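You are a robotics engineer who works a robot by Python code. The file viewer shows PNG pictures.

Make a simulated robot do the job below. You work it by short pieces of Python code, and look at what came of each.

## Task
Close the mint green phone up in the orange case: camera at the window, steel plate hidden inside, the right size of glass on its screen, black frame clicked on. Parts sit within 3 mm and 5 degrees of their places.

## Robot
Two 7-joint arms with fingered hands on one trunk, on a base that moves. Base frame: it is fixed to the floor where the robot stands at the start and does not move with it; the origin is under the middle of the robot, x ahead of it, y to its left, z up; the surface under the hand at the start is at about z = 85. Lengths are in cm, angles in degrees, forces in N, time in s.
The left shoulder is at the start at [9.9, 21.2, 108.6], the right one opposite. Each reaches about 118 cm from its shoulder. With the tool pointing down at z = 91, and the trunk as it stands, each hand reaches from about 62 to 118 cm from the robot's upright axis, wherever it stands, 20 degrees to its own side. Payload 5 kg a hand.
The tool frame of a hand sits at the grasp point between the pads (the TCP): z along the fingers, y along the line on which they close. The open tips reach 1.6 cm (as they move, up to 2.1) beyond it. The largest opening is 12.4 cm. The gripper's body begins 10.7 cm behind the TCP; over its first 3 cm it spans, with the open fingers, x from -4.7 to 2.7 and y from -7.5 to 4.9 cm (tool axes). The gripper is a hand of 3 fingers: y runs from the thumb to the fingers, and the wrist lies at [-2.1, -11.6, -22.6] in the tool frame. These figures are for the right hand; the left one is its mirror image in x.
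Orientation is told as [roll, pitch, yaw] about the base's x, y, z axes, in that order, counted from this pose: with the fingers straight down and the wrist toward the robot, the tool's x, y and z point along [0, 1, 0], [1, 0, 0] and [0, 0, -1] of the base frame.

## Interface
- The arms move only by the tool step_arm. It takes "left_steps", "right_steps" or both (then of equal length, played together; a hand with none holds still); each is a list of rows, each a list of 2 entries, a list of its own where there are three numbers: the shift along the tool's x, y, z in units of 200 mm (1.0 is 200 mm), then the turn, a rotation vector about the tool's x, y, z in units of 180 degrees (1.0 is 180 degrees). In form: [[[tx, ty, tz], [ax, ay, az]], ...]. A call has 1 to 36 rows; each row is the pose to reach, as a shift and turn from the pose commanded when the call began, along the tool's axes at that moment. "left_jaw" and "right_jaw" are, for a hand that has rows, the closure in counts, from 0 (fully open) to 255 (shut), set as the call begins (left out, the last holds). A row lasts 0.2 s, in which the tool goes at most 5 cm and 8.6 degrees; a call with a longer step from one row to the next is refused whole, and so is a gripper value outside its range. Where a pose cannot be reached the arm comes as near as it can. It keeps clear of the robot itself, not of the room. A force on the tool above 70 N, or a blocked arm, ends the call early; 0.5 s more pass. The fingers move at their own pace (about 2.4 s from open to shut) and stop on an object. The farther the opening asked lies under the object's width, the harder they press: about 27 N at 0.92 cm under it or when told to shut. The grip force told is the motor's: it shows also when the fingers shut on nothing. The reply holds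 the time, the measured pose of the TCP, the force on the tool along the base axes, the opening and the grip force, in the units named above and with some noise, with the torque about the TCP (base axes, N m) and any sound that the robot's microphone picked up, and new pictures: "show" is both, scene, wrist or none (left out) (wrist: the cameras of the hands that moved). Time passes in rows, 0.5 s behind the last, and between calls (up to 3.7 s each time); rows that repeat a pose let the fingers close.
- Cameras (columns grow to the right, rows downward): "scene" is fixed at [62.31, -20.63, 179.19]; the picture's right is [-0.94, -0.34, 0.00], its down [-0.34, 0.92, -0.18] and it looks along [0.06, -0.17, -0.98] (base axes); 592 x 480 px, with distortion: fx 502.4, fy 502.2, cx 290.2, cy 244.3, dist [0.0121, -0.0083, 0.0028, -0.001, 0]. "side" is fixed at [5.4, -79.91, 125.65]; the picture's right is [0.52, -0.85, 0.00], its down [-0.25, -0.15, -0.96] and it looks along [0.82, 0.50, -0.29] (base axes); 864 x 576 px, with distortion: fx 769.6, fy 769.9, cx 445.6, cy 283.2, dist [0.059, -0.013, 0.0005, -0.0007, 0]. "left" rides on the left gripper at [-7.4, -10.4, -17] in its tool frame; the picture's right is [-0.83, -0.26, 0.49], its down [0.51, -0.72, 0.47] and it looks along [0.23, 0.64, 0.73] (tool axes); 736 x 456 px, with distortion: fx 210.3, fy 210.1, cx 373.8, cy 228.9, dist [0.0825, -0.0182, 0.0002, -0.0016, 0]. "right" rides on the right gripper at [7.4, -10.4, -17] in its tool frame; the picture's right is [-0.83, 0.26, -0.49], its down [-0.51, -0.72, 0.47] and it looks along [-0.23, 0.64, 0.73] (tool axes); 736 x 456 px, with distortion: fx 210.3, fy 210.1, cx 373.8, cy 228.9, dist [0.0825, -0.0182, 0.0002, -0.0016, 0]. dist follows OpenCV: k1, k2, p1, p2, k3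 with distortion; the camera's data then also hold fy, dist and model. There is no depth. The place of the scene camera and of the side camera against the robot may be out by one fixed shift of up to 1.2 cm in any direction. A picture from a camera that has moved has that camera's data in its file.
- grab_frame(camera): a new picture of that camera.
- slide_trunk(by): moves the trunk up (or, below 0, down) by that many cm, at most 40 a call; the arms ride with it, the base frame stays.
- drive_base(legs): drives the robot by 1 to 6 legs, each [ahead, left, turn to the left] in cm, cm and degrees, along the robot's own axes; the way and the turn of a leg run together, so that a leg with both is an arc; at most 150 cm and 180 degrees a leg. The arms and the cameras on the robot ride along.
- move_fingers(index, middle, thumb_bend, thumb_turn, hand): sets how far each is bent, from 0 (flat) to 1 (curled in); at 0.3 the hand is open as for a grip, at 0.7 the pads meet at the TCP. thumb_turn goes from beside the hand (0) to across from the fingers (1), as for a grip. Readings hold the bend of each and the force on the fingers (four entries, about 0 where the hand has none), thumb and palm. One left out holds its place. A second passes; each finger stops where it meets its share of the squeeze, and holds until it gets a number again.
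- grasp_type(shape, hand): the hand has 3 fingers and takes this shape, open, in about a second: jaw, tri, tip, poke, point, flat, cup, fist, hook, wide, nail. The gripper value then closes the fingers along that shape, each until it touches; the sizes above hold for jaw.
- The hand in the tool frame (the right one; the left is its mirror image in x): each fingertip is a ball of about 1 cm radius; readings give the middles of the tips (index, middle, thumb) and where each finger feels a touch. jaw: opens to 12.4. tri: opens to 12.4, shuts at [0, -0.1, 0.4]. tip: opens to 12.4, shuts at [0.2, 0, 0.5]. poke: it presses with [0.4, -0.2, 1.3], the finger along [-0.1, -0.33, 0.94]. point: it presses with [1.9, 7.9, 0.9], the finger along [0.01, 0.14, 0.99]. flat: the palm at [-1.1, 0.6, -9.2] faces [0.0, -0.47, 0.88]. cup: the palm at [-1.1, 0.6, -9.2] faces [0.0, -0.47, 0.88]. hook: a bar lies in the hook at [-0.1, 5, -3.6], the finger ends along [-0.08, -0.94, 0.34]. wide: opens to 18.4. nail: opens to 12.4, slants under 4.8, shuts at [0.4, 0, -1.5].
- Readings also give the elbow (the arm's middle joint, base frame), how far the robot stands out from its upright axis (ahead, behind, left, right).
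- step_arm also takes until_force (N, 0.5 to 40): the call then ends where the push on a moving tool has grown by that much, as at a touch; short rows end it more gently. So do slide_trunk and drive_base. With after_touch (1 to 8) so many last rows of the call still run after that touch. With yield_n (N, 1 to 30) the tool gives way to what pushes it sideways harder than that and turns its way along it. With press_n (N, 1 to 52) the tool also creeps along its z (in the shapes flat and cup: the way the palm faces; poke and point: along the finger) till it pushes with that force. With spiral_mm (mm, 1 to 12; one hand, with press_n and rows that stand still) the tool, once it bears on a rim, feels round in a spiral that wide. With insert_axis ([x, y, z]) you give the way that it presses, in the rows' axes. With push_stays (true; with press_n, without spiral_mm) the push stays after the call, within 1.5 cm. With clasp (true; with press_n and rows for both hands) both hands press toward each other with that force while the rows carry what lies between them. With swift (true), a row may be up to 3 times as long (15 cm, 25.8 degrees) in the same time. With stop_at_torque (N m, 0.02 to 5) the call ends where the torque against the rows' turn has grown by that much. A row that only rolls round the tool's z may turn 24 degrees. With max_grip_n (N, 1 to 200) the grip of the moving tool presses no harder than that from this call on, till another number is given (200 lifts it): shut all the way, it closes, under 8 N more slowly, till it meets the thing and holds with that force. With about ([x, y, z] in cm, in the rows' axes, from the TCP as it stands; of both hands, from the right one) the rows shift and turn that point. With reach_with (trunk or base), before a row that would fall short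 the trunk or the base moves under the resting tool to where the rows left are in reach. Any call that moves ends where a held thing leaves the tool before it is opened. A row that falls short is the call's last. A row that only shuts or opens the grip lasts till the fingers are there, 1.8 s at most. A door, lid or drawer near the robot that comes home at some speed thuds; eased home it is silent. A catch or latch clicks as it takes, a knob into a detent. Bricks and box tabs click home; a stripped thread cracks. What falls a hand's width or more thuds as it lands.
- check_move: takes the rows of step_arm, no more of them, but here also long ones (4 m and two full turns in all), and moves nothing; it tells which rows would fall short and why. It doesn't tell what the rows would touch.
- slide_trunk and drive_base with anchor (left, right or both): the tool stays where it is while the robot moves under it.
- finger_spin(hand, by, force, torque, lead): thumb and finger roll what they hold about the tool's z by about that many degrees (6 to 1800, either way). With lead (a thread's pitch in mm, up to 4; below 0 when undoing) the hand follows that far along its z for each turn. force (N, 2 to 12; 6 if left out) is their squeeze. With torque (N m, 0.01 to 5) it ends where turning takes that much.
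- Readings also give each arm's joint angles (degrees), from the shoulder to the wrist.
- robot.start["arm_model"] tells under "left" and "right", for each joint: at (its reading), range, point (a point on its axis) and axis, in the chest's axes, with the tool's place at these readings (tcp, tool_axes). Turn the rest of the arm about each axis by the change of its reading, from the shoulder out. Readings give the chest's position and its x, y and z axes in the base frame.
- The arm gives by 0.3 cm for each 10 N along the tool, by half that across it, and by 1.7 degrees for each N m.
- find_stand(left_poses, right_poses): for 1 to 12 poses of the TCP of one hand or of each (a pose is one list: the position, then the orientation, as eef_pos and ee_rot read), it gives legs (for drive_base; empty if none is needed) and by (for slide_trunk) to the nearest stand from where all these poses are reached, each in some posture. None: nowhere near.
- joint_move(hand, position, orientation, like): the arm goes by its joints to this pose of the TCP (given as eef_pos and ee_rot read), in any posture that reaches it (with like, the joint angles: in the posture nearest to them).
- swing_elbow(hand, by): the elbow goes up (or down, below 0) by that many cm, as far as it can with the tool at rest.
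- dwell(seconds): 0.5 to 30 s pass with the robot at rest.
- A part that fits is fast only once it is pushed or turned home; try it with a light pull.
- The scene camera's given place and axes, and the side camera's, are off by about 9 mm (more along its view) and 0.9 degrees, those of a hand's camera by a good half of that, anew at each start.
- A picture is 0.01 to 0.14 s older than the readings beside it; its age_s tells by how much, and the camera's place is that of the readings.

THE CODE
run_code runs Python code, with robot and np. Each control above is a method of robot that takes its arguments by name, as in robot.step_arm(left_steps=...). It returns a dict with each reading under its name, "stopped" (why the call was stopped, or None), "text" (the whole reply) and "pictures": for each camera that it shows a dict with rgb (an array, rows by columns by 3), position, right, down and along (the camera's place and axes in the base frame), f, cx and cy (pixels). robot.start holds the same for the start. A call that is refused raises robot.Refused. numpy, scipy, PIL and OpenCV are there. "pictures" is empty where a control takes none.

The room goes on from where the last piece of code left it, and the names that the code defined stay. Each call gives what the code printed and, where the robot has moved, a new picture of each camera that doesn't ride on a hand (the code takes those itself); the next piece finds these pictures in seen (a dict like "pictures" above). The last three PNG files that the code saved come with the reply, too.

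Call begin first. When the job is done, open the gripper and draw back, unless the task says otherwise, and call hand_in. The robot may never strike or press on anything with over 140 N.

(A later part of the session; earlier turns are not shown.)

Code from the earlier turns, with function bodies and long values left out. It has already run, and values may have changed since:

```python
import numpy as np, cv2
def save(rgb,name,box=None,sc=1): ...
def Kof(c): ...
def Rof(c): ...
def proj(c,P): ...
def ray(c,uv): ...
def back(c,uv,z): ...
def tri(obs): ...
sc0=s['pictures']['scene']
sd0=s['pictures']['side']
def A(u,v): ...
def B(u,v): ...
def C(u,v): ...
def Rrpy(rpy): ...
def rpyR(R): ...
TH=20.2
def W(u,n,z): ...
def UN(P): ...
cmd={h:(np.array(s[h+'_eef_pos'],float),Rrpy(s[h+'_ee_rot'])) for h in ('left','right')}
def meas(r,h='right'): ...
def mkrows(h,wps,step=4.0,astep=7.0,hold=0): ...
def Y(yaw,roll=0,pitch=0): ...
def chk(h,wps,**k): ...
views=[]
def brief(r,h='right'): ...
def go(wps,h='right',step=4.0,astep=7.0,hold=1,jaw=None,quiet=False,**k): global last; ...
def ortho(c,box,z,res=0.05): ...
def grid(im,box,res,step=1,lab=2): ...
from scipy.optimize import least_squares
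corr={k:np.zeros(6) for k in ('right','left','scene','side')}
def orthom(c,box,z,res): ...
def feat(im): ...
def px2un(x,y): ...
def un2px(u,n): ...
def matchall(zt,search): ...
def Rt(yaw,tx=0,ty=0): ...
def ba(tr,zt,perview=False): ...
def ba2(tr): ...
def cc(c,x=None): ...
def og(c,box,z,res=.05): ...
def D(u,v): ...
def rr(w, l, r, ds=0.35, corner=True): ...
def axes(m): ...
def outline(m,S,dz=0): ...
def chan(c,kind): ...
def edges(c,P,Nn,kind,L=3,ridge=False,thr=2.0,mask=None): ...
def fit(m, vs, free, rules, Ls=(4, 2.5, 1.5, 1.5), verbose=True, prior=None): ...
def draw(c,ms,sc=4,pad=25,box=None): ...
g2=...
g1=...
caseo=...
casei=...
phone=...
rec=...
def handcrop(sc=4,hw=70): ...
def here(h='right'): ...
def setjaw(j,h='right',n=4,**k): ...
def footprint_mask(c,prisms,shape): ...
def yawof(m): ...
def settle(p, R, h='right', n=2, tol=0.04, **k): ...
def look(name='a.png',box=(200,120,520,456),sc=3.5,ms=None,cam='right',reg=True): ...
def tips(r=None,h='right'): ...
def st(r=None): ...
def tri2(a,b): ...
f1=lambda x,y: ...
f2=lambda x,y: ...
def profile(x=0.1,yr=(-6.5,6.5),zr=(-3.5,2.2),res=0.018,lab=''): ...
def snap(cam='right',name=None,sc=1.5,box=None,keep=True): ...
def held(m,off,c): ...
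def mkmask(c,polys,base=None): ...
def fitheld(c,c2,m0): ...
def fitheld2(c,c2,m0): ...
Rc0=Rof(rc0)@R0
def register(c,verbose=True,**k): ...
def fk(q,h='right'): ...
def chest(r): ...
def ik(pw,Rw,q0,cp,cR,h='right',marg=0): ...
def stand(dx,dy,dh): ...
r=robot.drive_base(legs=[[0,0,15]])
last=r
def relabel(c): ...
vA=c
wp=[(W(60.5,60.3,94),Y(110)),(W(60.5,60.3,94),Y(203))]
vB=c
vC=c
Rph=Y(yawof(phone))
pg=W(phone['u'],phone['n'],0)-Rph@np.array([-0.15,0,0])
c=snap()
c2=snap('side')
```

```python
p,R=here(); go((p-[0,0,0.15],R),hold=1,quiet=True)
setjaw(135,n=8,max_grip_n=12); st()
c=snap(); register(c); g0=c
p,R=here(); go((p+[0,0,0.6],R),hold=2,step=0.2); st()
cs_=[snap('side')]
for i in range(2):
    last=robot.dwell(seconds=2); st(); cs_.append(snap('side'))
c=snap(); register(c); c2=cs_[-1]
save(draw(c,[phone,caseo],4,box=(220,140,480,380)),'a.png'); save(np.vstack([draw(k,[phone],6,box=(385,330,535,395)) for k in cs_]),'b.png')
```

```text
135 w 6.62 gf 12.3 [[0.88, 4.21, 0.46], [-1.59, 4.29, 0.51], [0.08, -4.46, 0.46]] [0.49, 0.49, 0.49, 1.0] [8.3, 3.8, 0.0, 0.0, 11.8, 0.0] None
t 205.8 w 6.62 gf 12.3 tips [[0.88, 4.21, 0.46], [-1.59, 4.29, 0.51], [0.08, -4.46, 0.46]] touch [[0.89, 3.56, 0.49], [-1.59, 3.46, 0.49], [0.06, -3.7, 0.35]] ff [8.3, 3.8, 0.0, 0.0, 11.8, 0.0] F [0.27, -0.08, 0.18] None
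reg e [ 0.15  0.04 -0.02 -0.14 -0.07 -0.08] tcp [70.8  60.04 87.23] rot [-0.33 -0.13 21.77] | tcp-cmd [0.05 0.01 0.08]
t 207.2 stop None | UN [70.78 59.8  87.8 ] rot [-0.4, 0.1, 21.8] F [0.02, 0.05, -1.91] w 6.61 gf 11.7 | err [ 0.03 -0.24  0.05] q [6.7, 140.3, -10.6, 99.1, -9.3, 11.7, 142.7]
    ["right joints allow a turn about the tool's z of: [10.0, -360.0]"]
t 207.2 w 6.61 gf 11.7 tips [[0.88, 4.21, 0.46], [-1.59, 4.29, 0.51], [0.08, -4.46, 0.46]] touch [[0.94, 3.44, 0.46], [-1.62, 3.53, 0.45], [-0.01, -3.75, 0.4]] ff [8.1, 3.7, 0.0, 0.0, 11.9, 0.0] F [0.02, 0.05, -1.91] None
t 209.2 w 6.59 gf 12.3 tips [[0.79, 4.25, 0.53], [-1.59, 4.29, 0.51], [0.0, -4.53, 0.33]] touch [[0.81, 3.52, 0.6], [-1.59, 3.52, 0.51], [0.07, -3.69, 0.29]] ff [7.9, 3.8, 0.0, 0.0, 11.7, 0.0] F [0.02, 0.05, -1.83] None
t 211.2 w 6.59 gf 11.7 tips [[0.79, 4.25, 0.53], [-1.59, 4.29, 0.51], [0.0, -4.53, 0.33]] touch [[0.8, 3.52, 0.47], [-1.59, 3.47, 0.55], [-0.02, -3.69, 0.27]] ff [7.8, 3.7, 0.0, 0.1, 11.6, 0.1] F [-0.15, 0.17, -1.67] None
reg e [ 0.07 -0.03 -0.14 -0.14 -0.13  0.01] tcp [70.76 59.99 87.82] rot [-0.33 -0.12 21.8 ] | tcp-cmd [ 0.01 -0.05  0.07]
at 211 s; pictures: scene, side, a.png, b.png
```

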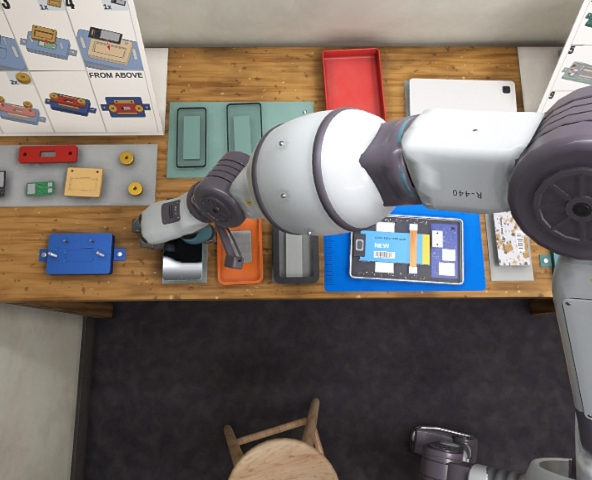

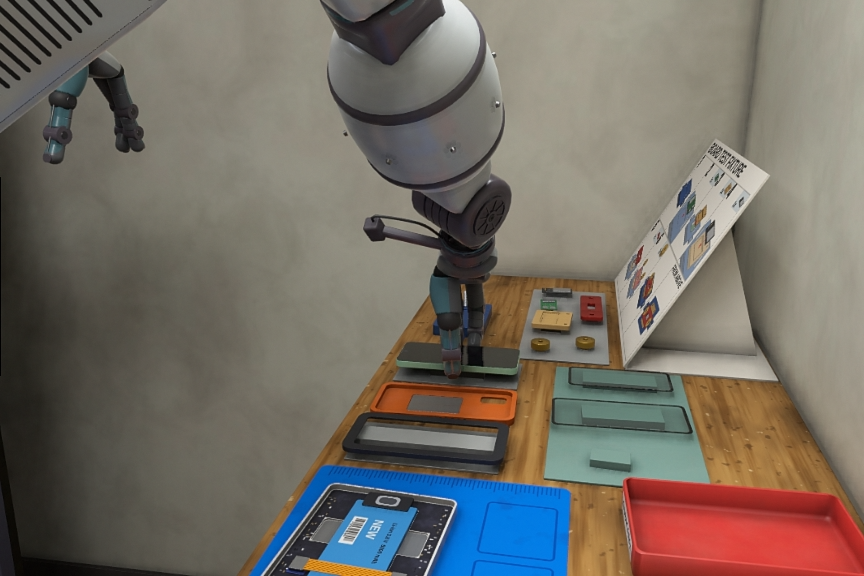

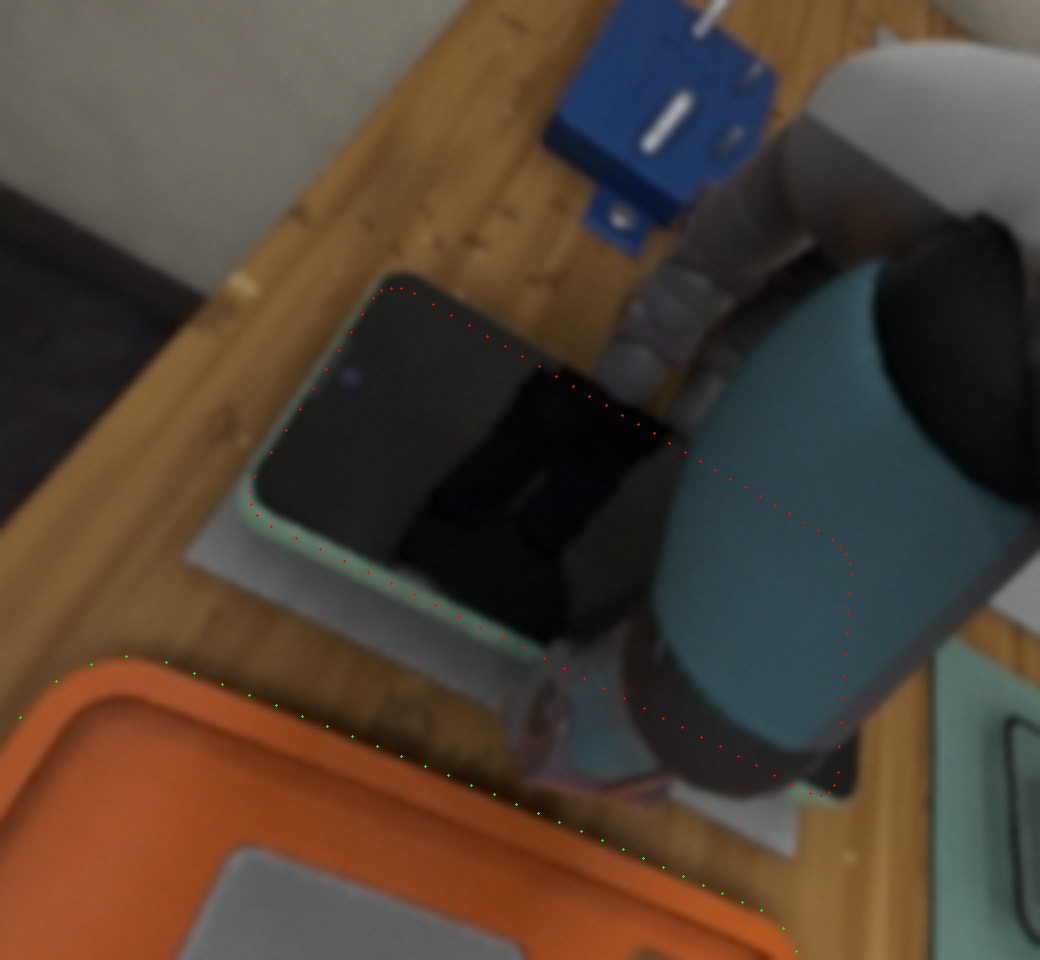

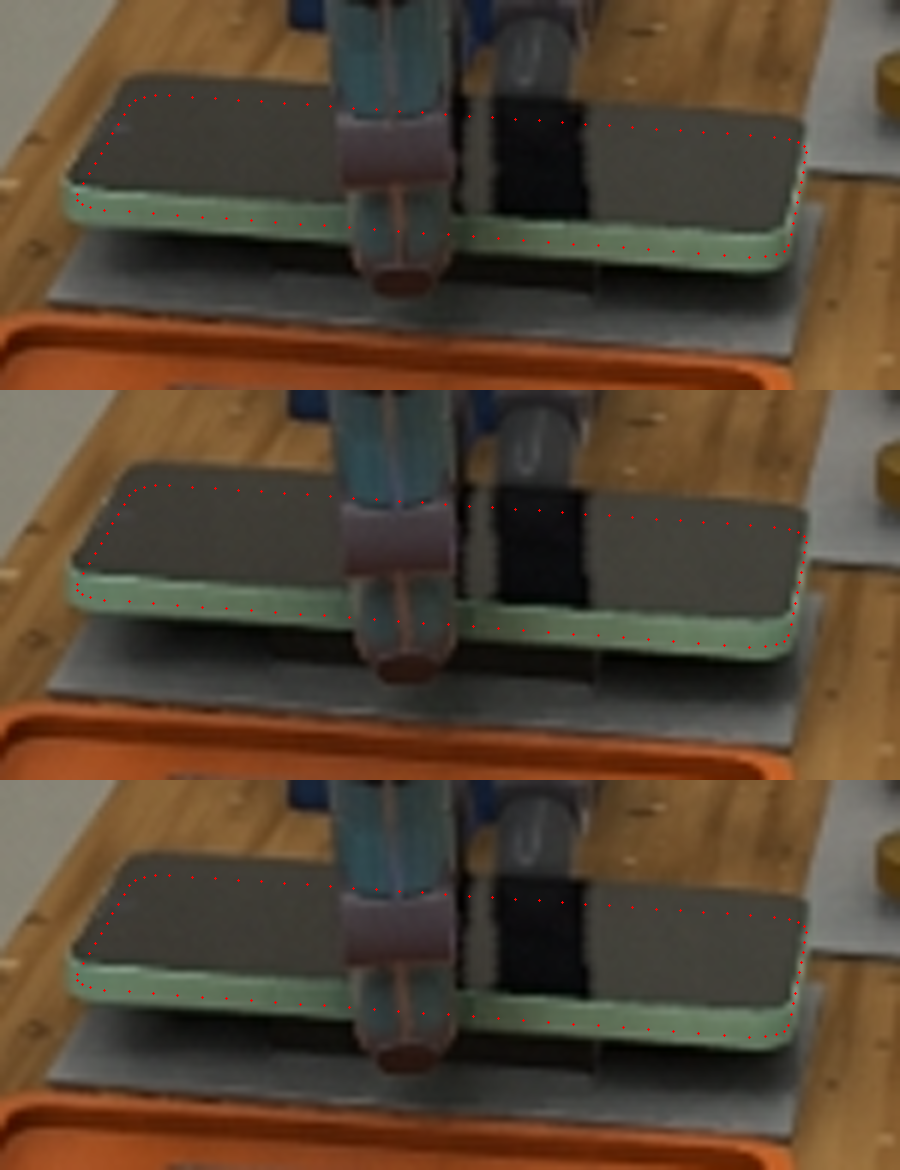

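```python
p,R=here(); wp=[(p+[0,0,4],R),(W(67,60,95),Rt(22,34,0))]
t=chk('right',wp); print(t); assert t.startswith('every')
go(wp,hold=2,step=1,astep=4); st()
c2=snap('side'); q=proj(cc(c2),cmd['right'][0])[0].astype(int)
im=c2['rgb'][q[1]-45:q[1]+45,q[0]-90:q[0]+90]; save((255*(im/255.)**.6).astype(np.uint8),'a.png',None,7)
```

```text
every row is in reach
right fingertips at the last pose, as now bent (base frame): [[86.2, -31.1, 92.3], [87.2, -33.3, 92.2], [79.9, -34.5, 97.3]]
t 214.5 stop None | UN [67.27 59.82 94.99] rot [-0.1, 34.2, 21.8] F [-0.51, 0.07, -1.86] w 6.58 gf 11.8 | err [ 0.27 -0.18 -0.01] q [0.1, 146.8, -2.3, 80.5, -28.0, 58.2, 164.4]
    ["right joints allow a turn about the tool's z of: [0.0, -80.0]"]
t 214.5 w 6.58 gf 11.8 tips [[0.79, 4.25, 0.53], [-1.59, 4.29, 0.51], [0.0, -4.53, 0.33]] touch [[0.8, 3.47, 0.5], [-1.63, 3.51, 0.5], [0.05, -3.66, 0.28]] ff [8.2, 4.3, 0.0, 0.0, 11.5, 0.0] F [-0.51, 0.07, -1.86] None
at 215 s; pictures: scene, side, a.png
```

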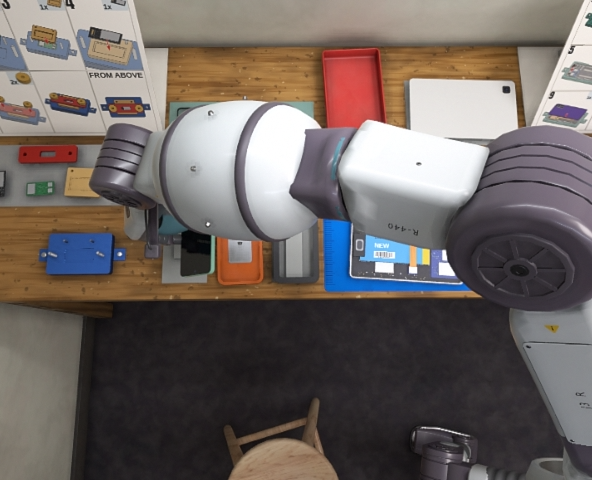

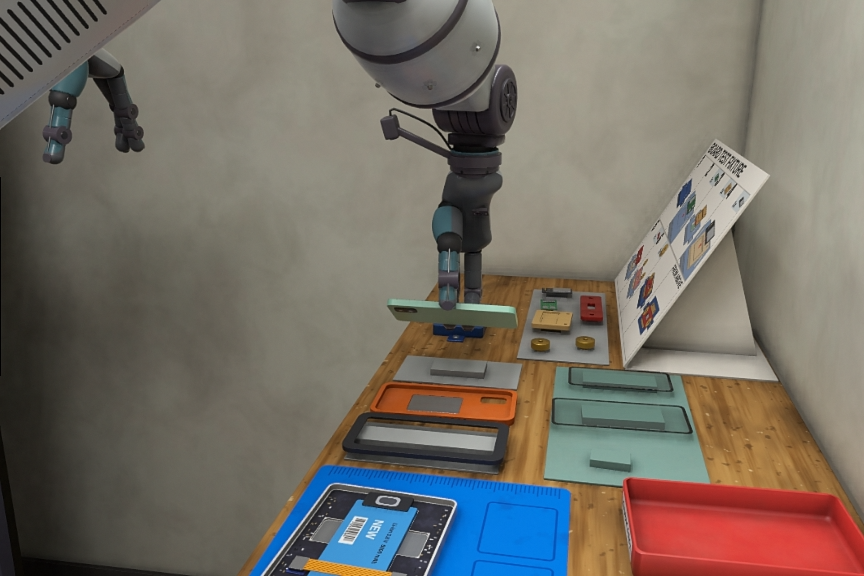

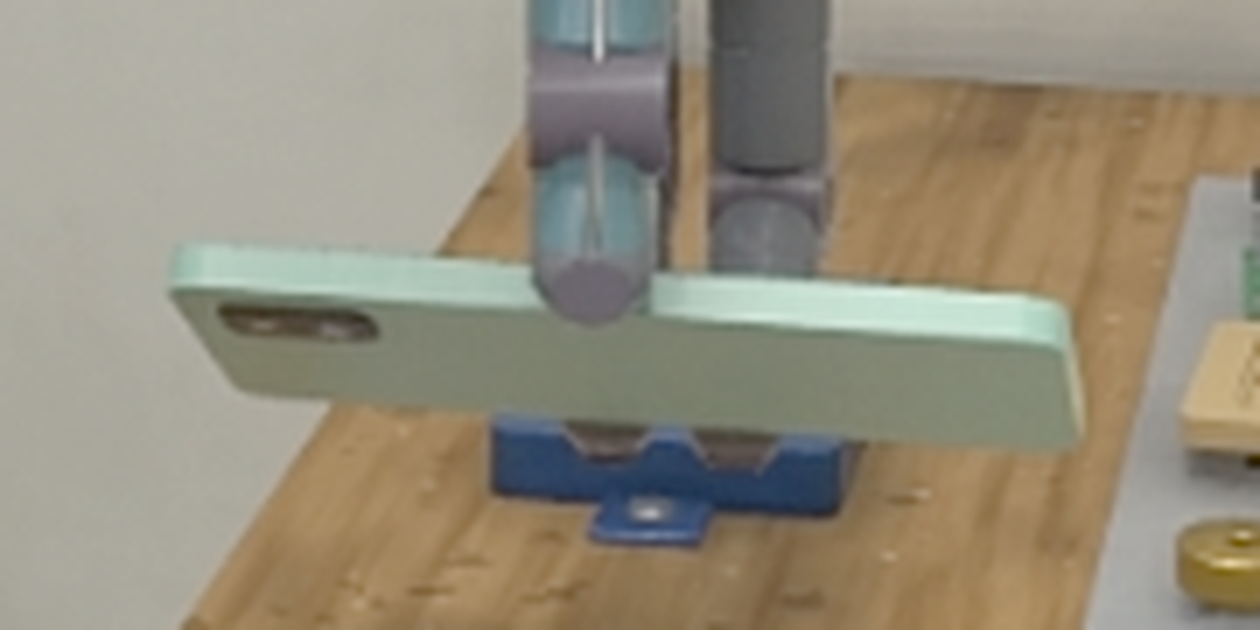

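```python
Rc_=Y(yawof(casei)+180); pc=W(casei['u'],casei['n'],0)-Rc_@np.array([-0.2,-0.08,0])
go([(W(62,60,92),Y(25)),(W(60.5,60.3,91.5),Y(110))],hold=0,step=1.5,astep=5); 
go((pc+[0,0,91],Rc_),hold=1,astep=5); st()
go((pc+[0,0,88.6],Rc_),hold=2,step=0.6); st()
c=snap(); register(c); c2=snap('side')
def heldm(m,off,c,flip=0):
    p,R=c['tcp'],c['R']; q=UN(p+R@np.array(off)); return {**m,'u':q[0],'n':q[1],'z':q[2],'th':(TH-rpyR(R)[2]+90)%180-90,'ta':0,'tb':0}
hp=heldm(phone,[-0.2,-0.08,0.2],c); print(hp)
save(draw(c,[hp,caseo],4,box=(220,140,500,380)),'a.png'); save(draw(c2,[hp,caseo],6,box=(360,340,535,440)),'b.png')
```

```text
t 219.8 stop None | UN [60.57 60.22 91.59] rot [0.1, 0.0, 109.9] F [0.6, 0.5, -2.0] w 6.58 gf 12.2 | err [ 0.07 -0.08  0.09] q [-1.3, 116.3, 20.6, 81.9, -28.3, 80.0, 78.1]
    ["right joints allow a turn about the tool's z of: [100.0, -270.0]"]
t 224.1 stop None | UN [60.5  60.42 91.16] rot [0.3, 0.0, -157.3] F [-0.6, -0.2, -1.0] w 6.58 gf 12.1 | err [ 0.02 -0.11  0.16] q [-10.6, 130.5, 26.3, 83.4, -55.8, 105.2, 4.3]
    ["right joints allow a turn about the tool's z of: [190.0, -180.0]"]
t 224.1 w 6.58 gf 12.1 tips [[0.79, 4.25, 0.53], [-1.59, 4.29, 0.51], [0.0, -4.53, 0.33]] touch [[0.84, 3.48, 0.54], [-1.62, 3.5, 0.5], [-0.01, -3.62, 0.28]] ff [7.8, 3.9, 0.0, 0.0, 11.7, 0.1] F None None
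t 225.4 stop None | UN [60.45 60.43 88.64] rot [0.3, -0.1, -157.4] F [0.08, -0.07, -1.88] w 6.58 gf 11.9 | err [-0.02 -0.1   0.04] q [-12.5, 130.5, 26.0, 83.7, -56.0, 103.0, 4.5]
    ["right joints allow a turn about the tool's z of: [190.0, -180.0]"]
t 225.4 w 6.58 gf 11.9 tips [[0.79, 4.25, 0.53], [-1.59, 4.29, 0.51], [0.0, -4.53, 0.33]] touch [[0.75, 3.58, 0.56], [-1.64, 3.48, 0.51], [-0.03, -3.71, 0.29]] ff [7.8, 3.9, 0.1, 0.1, 11.7, 0.0] F [0.08, -0.07, -1.88] None
reg e [ 0.1  -0.15  0.05  0.19  0.3  -0.02] tcp [60.56 60.46 88.62] rot [   0.57    0.39 -157.24] | tcp-cmd [ 0.09 -0.07  0.02]
{'u': np.float64(60.635789503952694), 'n': np.float64(60.255687825200866), 'z': np.float64(88.41370139596424), 'th': np.float64(-2.559070105464002), 'w': np.float64(6.90245966222484), 'l': np.float64(15.299873030981582), 'r': np.float64(0.7693245565635545), 'ta': 0, 'tb': 0}
at 225 s; pictures: scene, side, a.png, b.png
```

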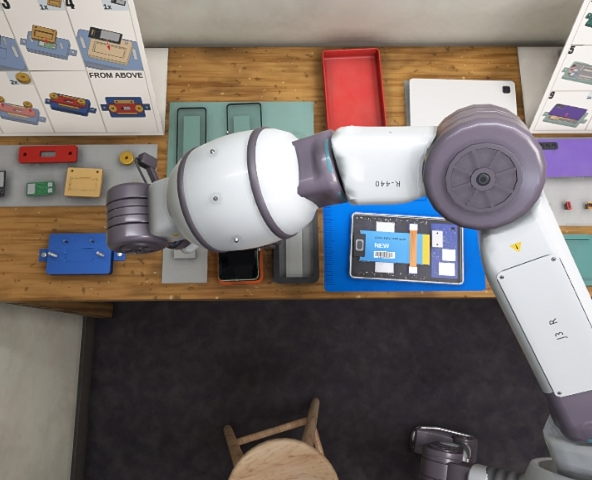

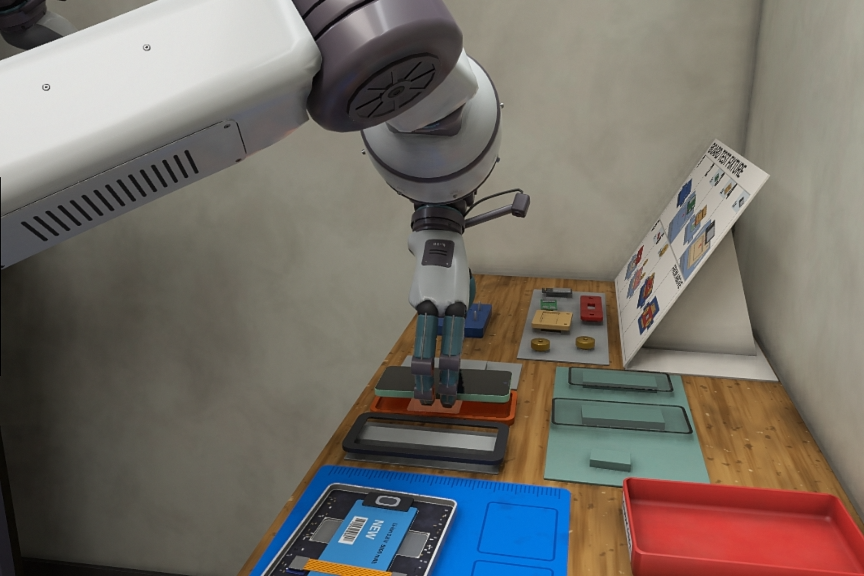

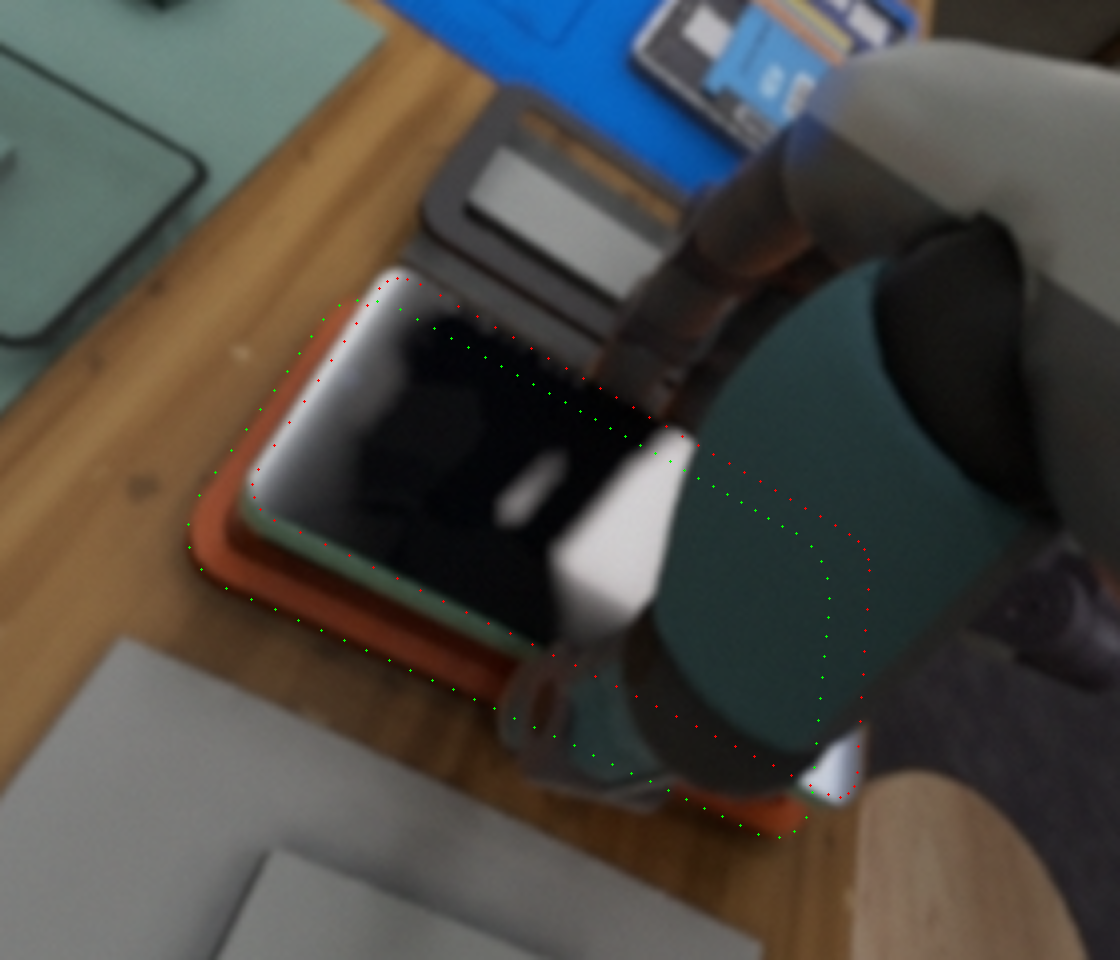

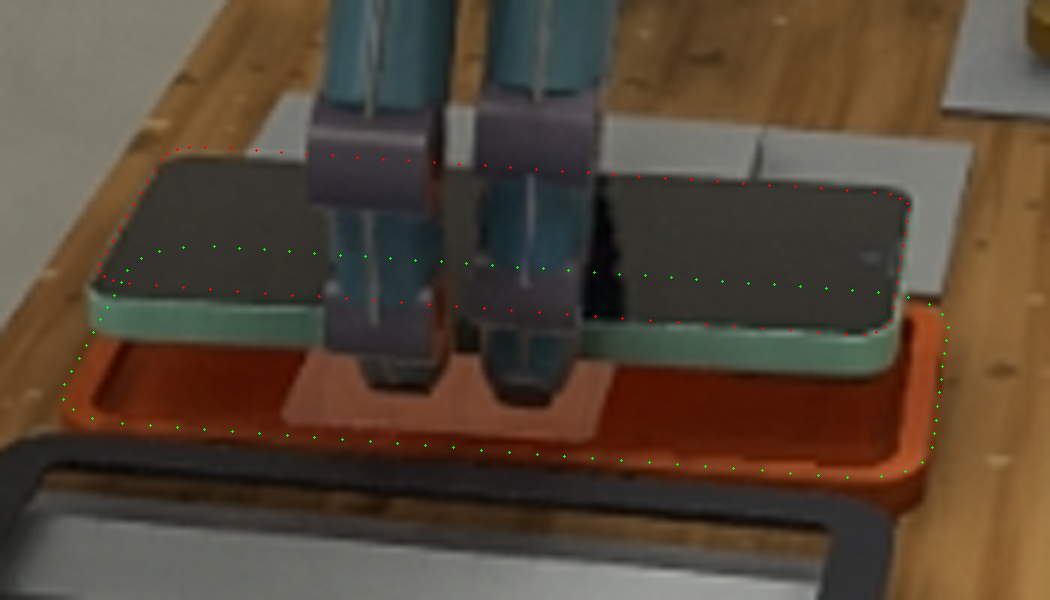

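```python
p,R=here(); go((p+[0,0,-0.9],R),hold=2,step=0.3,until_force=4); st()
def avgsnap(cam,n=3):
    cs=[snap(cam,keep=(i==0)) for i in range(n)]; c=cs[0]; c['rgb']=np.clip(np.round(np.mean([k['rgb'] for k in cs],0)),0,255).astype(np.uint8); return c
c=avgsnap('right'); register(c); c2=avgsnap('side'); c3=avgsnap('scene')
hp=heldm(phone,[-0.2,-0.08,0.25],c)
def gam(im,g=.7): return (255*(im/255.)**g).astype(np.uint8)
save(gam(draw(c,[hp,caseo],4,box=(220,140,500,380))),'a.png'); save(gam(draw(c2,[hp,caseo],6,box=(360,340,535,440))),'b.png'); save(gam(draw(c3,[hp,caseo],12,box=(205,235,285,295))),'c.png')
```

```text
t 226.6 stop None | UN [60.61 60.48 87.81] rot [0.4, 0.0, -157.2] F [0.41, 0.12, -2.01] w 6.58 gf 11.8 | err [ 0.14 -0.05  0.11] q [-13.2, 130.5, 25.9, 83.7, -56.2, 102.3, 4.5]
    ["right joints allow a turn about the tool's z of: [190.0, -180.0]"]
t 226.6 w 6.58 gf 11.8 tips [[0.79, 4.25, 0.53], [-1.59, 4.29, 0.51], [0.0, -4.53, 0.33]] touch [[0.7, 3.46, 0.46], [-1.61, 3.46, 0.5], [0.05, -3.71, 0.28]] ff [7.9, 3.9, 0.1, 0.1, 11.7, 0.0] F [0.41, 0.12, -2.01] None
reg e [ 0.15 -0.07  0.02  0.23  0.31  0.  ] tcp [60.58 60.49 87.75] rot [   0.61    0.4  -157.24] | tcp-cmd [ 0.1  -0.04  0.05]
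at 227 s; pictures: scene, side, a.png, b.png, c.png
```

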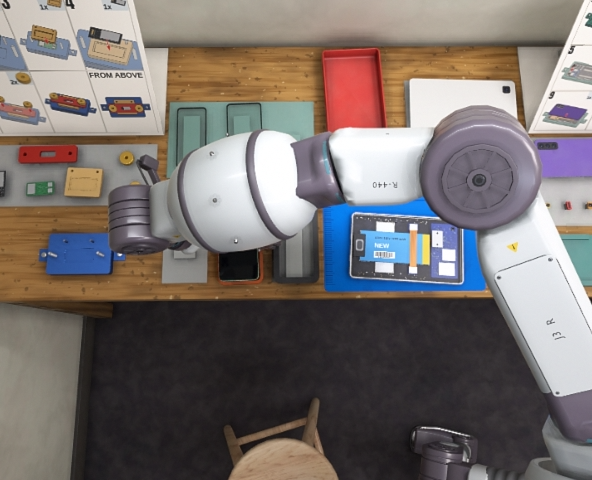

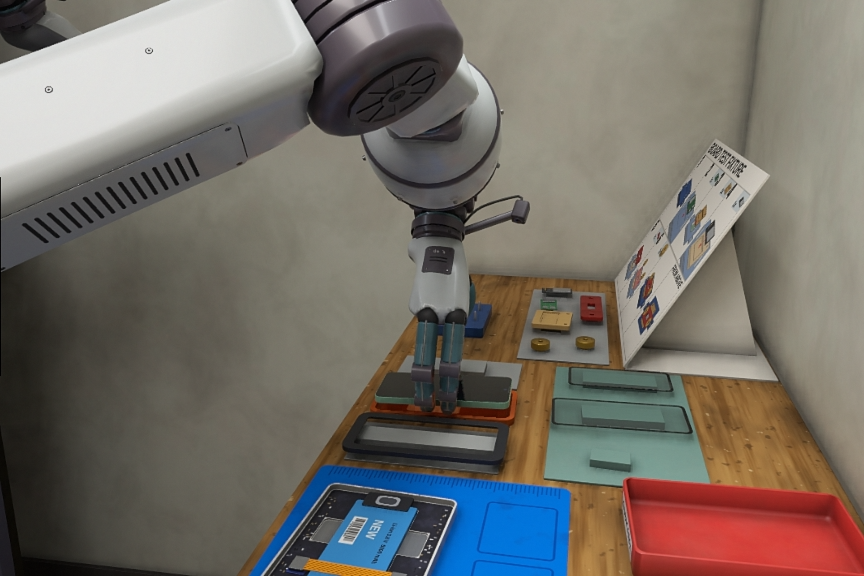

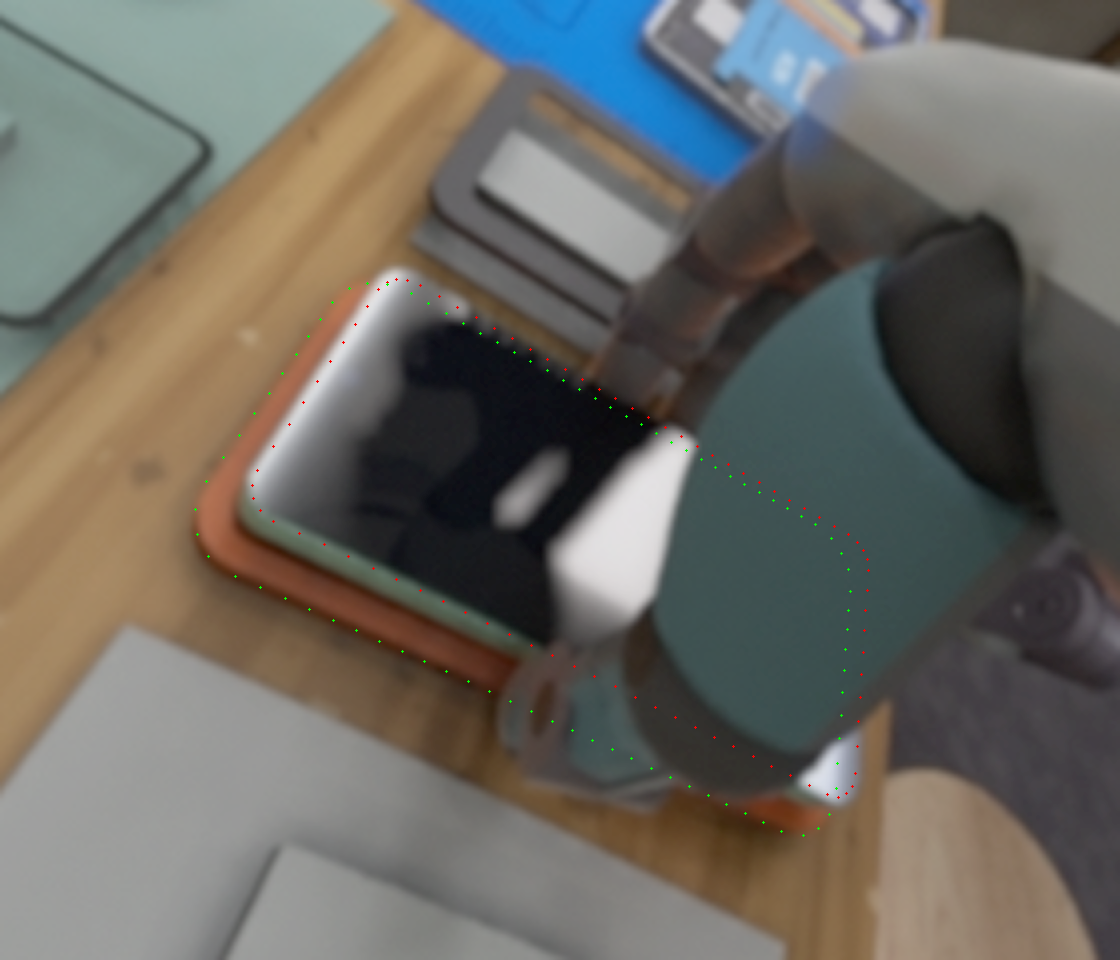

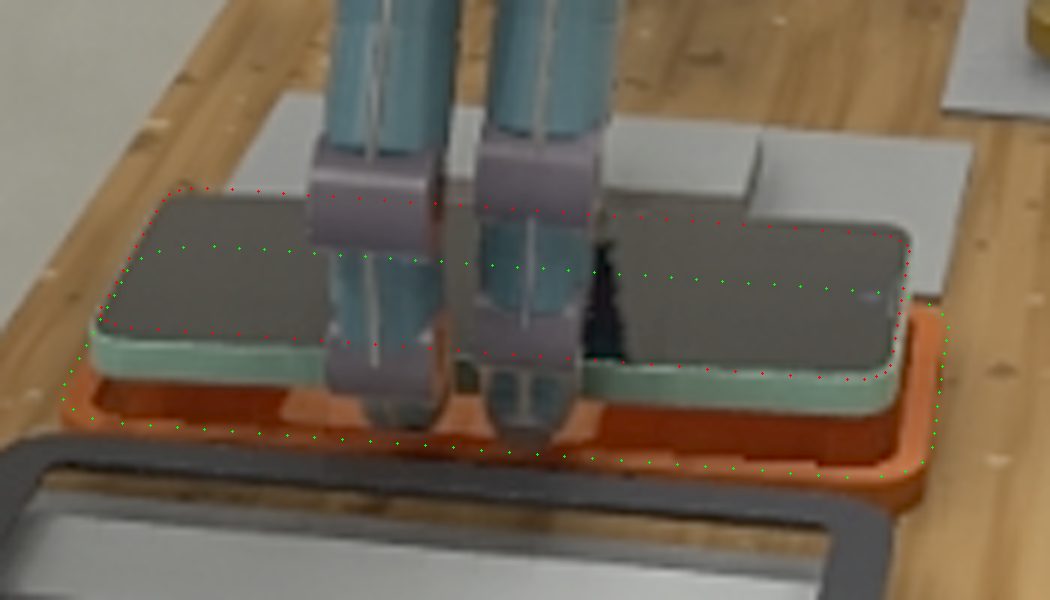

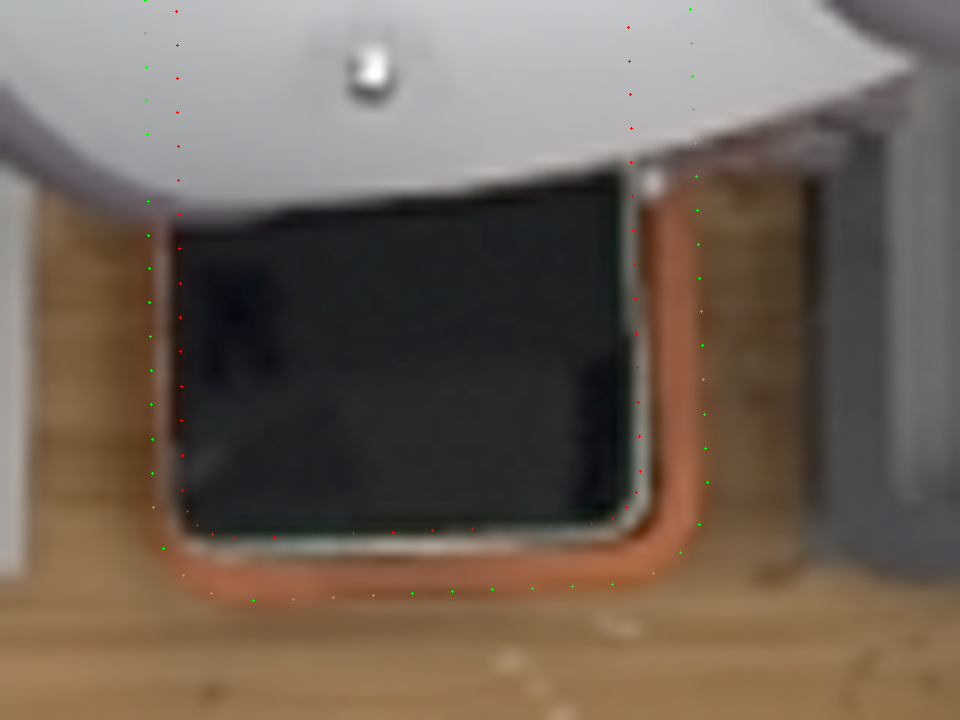

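```python
mkmask(c2,[[(360+x/6,340+y/6) for x,y in [(295,0),(295,460),(640,460),(640,0)]]])
mkmask(c3,[[(205+x/12,235+y/12) for x,y in [(0,0),(0,260),(960,230),(960,0)]]])
handpoly=[(220+x/4,140+y/4) for x,y in [(570,380),(680,450),(640,600),(520,630),(480,700),(500,790),(680,830),(820,780),(1120,480),(1120,0),(760,60)]]
mkmask(c,[handpoly])
old=[v for v in views if v['cam']=='right' and v['state']['time_s']==211.2][0]
cv_=dict(c); cv_={k:x for k,x in cv_.items() if not k.startswith('ch_')}; cv_['rgb']=old['rgb']
F6=['u','n','z','th','ta','tb']; scr=[dict(kind='ngreen',thr=4)]
print('case',casei['u'],casei['n'],casei['th'])
a=fit(hp,[c2,c3],F6,scr,prior={'tb':(0,1)})
b=fit(hp,[c2,cv_],F6,scr,prior={'tb':(0,1)})
d=fit(hp,[c2,c3,cv_],F6,scr,prior={'tb':(0,1)})
cr=[dict(kind='orange',side='far'),dict(kind='orange',side='near',mod=lambda m:{**m,'z':m['zb']})]
print('case in: hand now, scene now, scene start, side start'); 
fit(caseo,[c],['u','n'],cr); fit(caseo,[c3],['u','n'],cr); fit(caseo,[sc0],['u','n','th'],cr); fit(caseo,[sd0],['u','n','th'],cr)
fit(caseo,[vB,vC],['u','n','th'],cr);fit(caseo,[vA],['u','n','th'],cr)
print('phone at start in scene / side'); fit(phone,[sc0],['u','n','th'],[dict(kind='ngreen',thr=4,sel=lambda S,P:UN(P)[:,1]>61)]); fit(phone,[sd0],['u','n','th'],scr)
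save(gam(draw(cv_,[d],4,box=(220,140,500,380))),'a.png'); save(gam(draw(c2,[d,caseo],6,box=(360,340,535,440))),'b.png'); save(gam(draw(c3,[d,caseo],12,box=(205,235,285,295))),'c.png')
```

```text
case 60.545344791934994 60.32362008361536 -2.769716082904038
{'u': 60.787, 'n': 60.253, 'z': 87.448, 'th': -2.547, 'w': 6.902, 'l': 15.3, 'r': 0.769, 'ta': -1.412, 'tb': 1.302} n 119 med 0.17
{'u': 60.616, 'n': 60.288, 'z': 87.528, 'th': -2.689, 'w': 6.902, 'l': 15.3, 'r': 0.769, 'ta': -1.363, 'tb': 1.003} n 130 med 0.15
{'u': 60.669, 'n': 60.284, 'z': 87.599, 'th': -2.046, 'w': 6.902, 'l': 15.3, 'r': 0.769, 'ta': -0.831, 'tb': 0.676} n 168 med 0.24
case in: hand now, scene now, scene start, side start
{'u': 60.381, 'n': 60.341, 'z': 85.921, 'zb': 85.172, 'th': -2.817, 'w': 8.488, 'l': 16.858, 'r': 1.503} n 50 med 0.2
{'u': 60.558, 'n': 60.328, 'z': 85.921, 'zb': 85.172, 'th': -2.817, 'w': 8.488, 'l': 16.858, 'r': 1.503} n 35 med 0.09
{'u': 60.51, 'n': 60.326, 'z': 85.921, 'zb': 85.172, 'th': -2.949, 'w': 8.488, 'l': 16.858, 'r': 1.503} n 93 med 0.2
{'u': 60.578, 'n': 60.305, 'z': 85.921, 'zb': 85.172, 'th': -2.395, 'w': 8.488, 'l': 16.858, 'r': 1.503} n 77 med 0.13
{'u': 60.444, 'n': 60.35, 'z': 85.921, 'zb': 85.172, 'th': -2.712, 'w': 8.488, 'l': 16.858, 'r': 1.503} n 172 med 0.23
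{'u': 60.514, 'n': 60.391, 'z': 85.921, 'zb': 85.172, 'th': -2.812, 'w': 8.488, 'l': 16.858, 'r': 1.503} n 120 med 0.15
phone at start in scene / side
{'u': 70.769, 'n': 60.209, 'z': 87.035, 'th': -1.573, 'w': 6.902, 'l': 15.3, 'r': 0.769} n 56 med 0.09
{'u': 70.666, 'n': 60.191, 'z': 87.035, 'th': -2.428, 'w': 6.902, 'l': 15.3, 'r': 0.769} n 119 med 0.23
at 227 s; pictures: a.png, b.png, c.png
```

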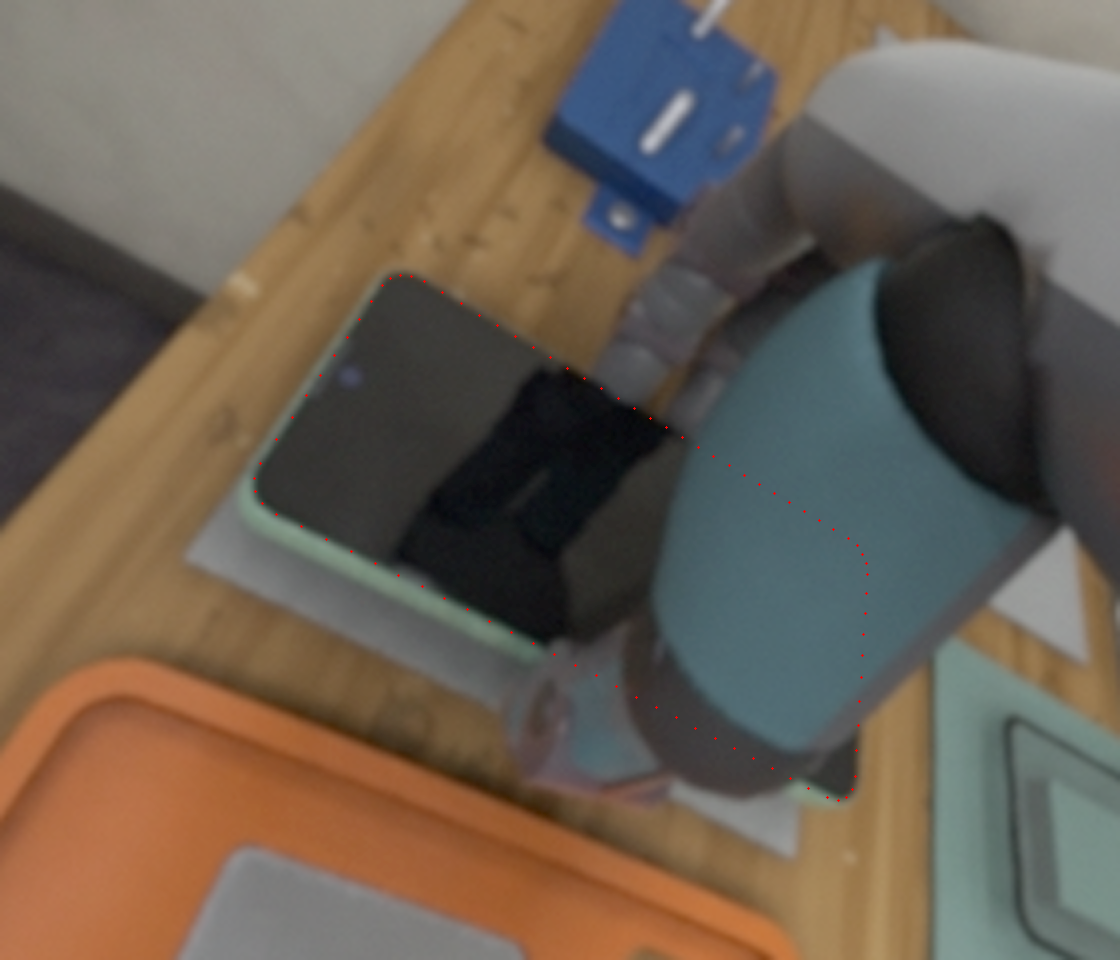

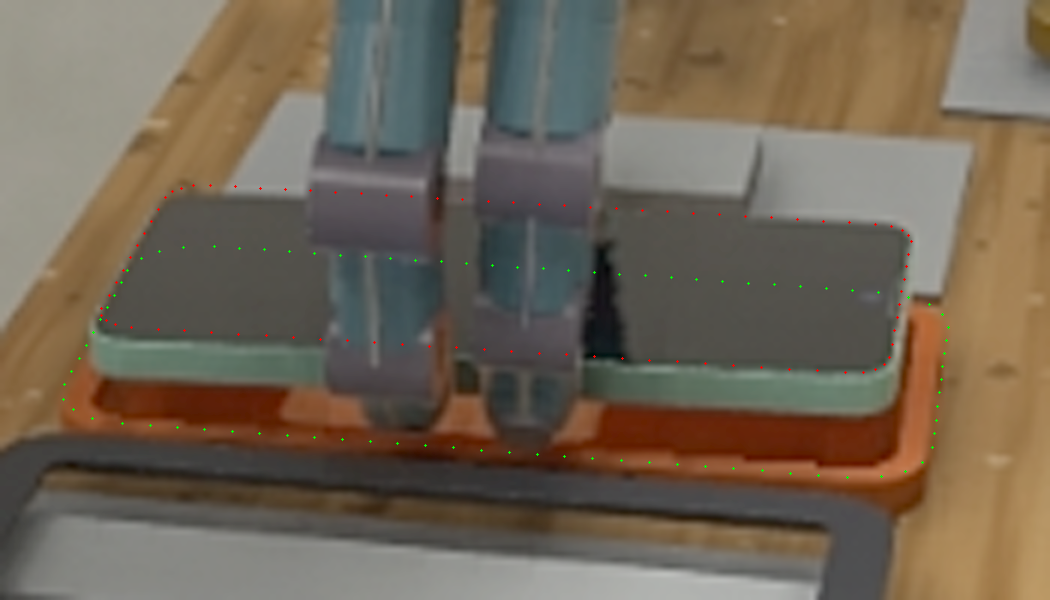

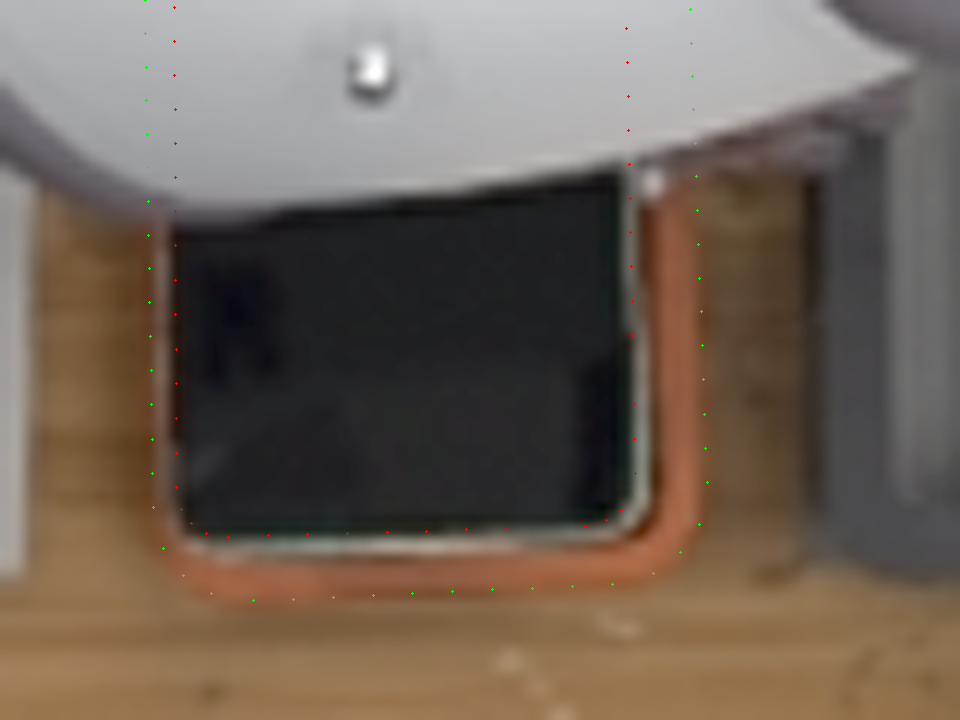

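```python
def gather(m,c,rules,L):
    C_=cc(c); obs=[]
    for ru in rules:
        if 'cams' in ru and c['cam'] not in ru['cams']: continue
        mm=ru.get('mod',lambda m:m)(m); S=rr(mm['w'],mm['l'],mm['r']); P,Nn=outline(mm,S)
        v=P-C_['position']; d=(v*Nn).sum(1)/np.abs(v[:,2])
        sel={'far':d>0,'near':d<0,'all':d>-99}[ru.get('side','all')]
        if 'sel' in ru: sel=sel&ru['sel'](S,P)
        if sel.sum()==0: continue
        e,n,ok=edges(c,P[sel],Nn[sel],ru['kind'],L,ru.get('ridge',False),ru.get('thr',2.0))
        if ok.sum(): obs.append((P[sel][ok],e[ok],n[ok]))
    return obs
def regedges(c,statics,verbose=True):
    for L in (3,2,1.5):
        obs=[o for m,ru in statics for o in gather(m,c,ru,L)]
        P,e,n=[np.vstack([o[i] for o in obs]) for i in range(3)]
        def f(x):
            o=((proj(cc(c,corr['right']+x),P)-e)*n).sum(1); o=np.sign(o)*np.sqrt(0.35**2*np.log1p((o/0.35)**2))
            return np.r_[o,x*0.6/np.repeat([.1,.12],3)]
        r=least_squares(f,c['e']); c['e']=r.x
    Rt_=Rof(c).T@Rc0; pt=c['position']-Rt_@np.array([7.4,-10.4,-17]); b=cc(c); a=cc(c,corr['right']); dR=Rof(b).T@Rof(a)
    c['tcp']=b['position']+dR@(pt-a['position']); c['R']=dR@Rt_
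    if verbose: print('edge-reg n',len(P),'med',np.round(np.median(np.abs(r.fun[:-6])),2),'e',c['e'],'tcp',UN(c['tcp']),rpyR(c['R']))
RID=[dict(kind='dark',ridge=True)]
ST=[(g1,RID),(g2,RID),(caseo,cr)]
regedges(c,ST); cv_['e']=c['e']
d=fit(a,[c2,c3,cv_],F6,scr,prior={'tb':(0,1)})
def Tm(m):
    T=np.eye(4); R=axes(m); T[:3,:3]=np.c_[R[:,0],-R[:,1],R[:,2]]; T[:3,3]=W(m['u'],m['n'],m['z']); return T
def Tc(h='right'):
    T=np.eye(4); T[:3,:3]=cmd[h][1]; T[:3,3]=cmd[h][0]; return T
def handfor(cur,tgt):
    T=Tm(tgt)@np.linalg.inv(Tm(cur))@Tc(); return (T[:3,3],T[:3,:3])
tgt={**d,'u':casei['u'],'n':casei['n']+0.05,'z':87.62,'th':-2.8,'ta':5.0,'tb':0.0}
print('far end bottom',UN(outline(tgt,np.array([[0,1,0,1.]]),-0.8)[0]))
go(handfor(d,tgt),hold=2,step=0.1,astep=1.5); st()
def measure_phone(m0):
    global c,c2,c3,cv_
    c=avgsnap('right'); mkmask(c,[handpoly]); register(c,verbose=False); regedges(c,ST); c2=avgsnap('side'); c3=avgsnap('scene')
    mkmask(c2,[[(360+x/6,340+y/6) for x,y in [(295,0),(295,500),(660,500),(660,0)]]])
    mkmask(c3,[[(205+x/12,235+y/12) for x,y in [(0,0),(0,260),(960,230),(960,0)]]])
    cv_={k:x for k,x in c.items() if not k.startswith('ch_')}; cv_['rgb']=old['rgb']
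    fit(m0,[c2,c3],F6,scr,prior={'tb':(0,1)}); m=fit(m0,[c2,c3,cv_],F6,scr,prior={'tb':(0,1)})
    save(gam(draw(c,[m,caseo],4,box=(220,140,500,380))),'a.png'); save(gam(draw(c2,[m,caseo],6,box=(360,340,535,440))),'b.png'); save(gam(draw(c3,[m,caseo],12,box=(205,235,285,295))),'c.png')
    return m
d=measure_phone(tgt)
```

```text
edge-reg n 184 med 0.12 e [ 0.03  0.08 -0.03 -0.    0.05 -0.04] tcp [60.65 60.48 87.74] [   0.51    0.06 -157.28]
{'u': 60.727, 'n': 60.277, 'z': 87.48, 'th': -2.337, 'w': 6.902, 'l': 15.3, 'r': 0.769, 'ta': -1.486, 'tb': 1.143} n 175 med 0.17
far end bottom [[60.91 67.92 86.16]]
t 228.1 stop None | UN [60.4  60.41 87.84] rot [-6.0, -1.3, -156.3] F [-0.07, 0.49, -2.16] w 6.58 gf 12.4 | err [ 0.09 -0.24  0.02] q [-14.6, 129.6, 27.1, 80.5, -53.2, 105.0, -1.4]
    ["right joints allow a turn about the tool's z of: [200.0, -180.0]"]
t 228.1 w 6.58 gf 12.4 tips [[0.97, 4.16, 0.51], [-1.59, 4.29, 0.51], [-0.03, -4.5, 0.28]] touch [[0.9, 3.56, 0.55], [-1.59, 3.51, 0.46], [-0.07, -3.66, 0.32]] ff [7.8, 3.9, 0.0, 0.0, 11.7, 0.1] F [-0.07, 0.49, -2.16] None
edge-reg n 153 med 0.11 e [ 0.04  0.15 -0.22  0.09  0.05 -0.06] tcp [60.43 60.54 87.86] [  -5.95   -1.16 -156.32]
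{'u': 60.578, 'n': 60.259, 'z': 87.597, 'th': -4.267, 'w': 6.902, 'l': 15.3, 'r': 0.769, 'ta': 4.669, 'tb': -0.138} n 112 med 0.14
{'u': 60.482, 'n': 60.306, 'z': 87.644, 'th': -3.431, 'w': 6.902, 'l': 15.3, 'r': 0.769, 'ta': 4.307, 'tb': -0.525} n 165 med 0.2
at 228 s; pictures: scene, side, a.png, b.png, c.png
```

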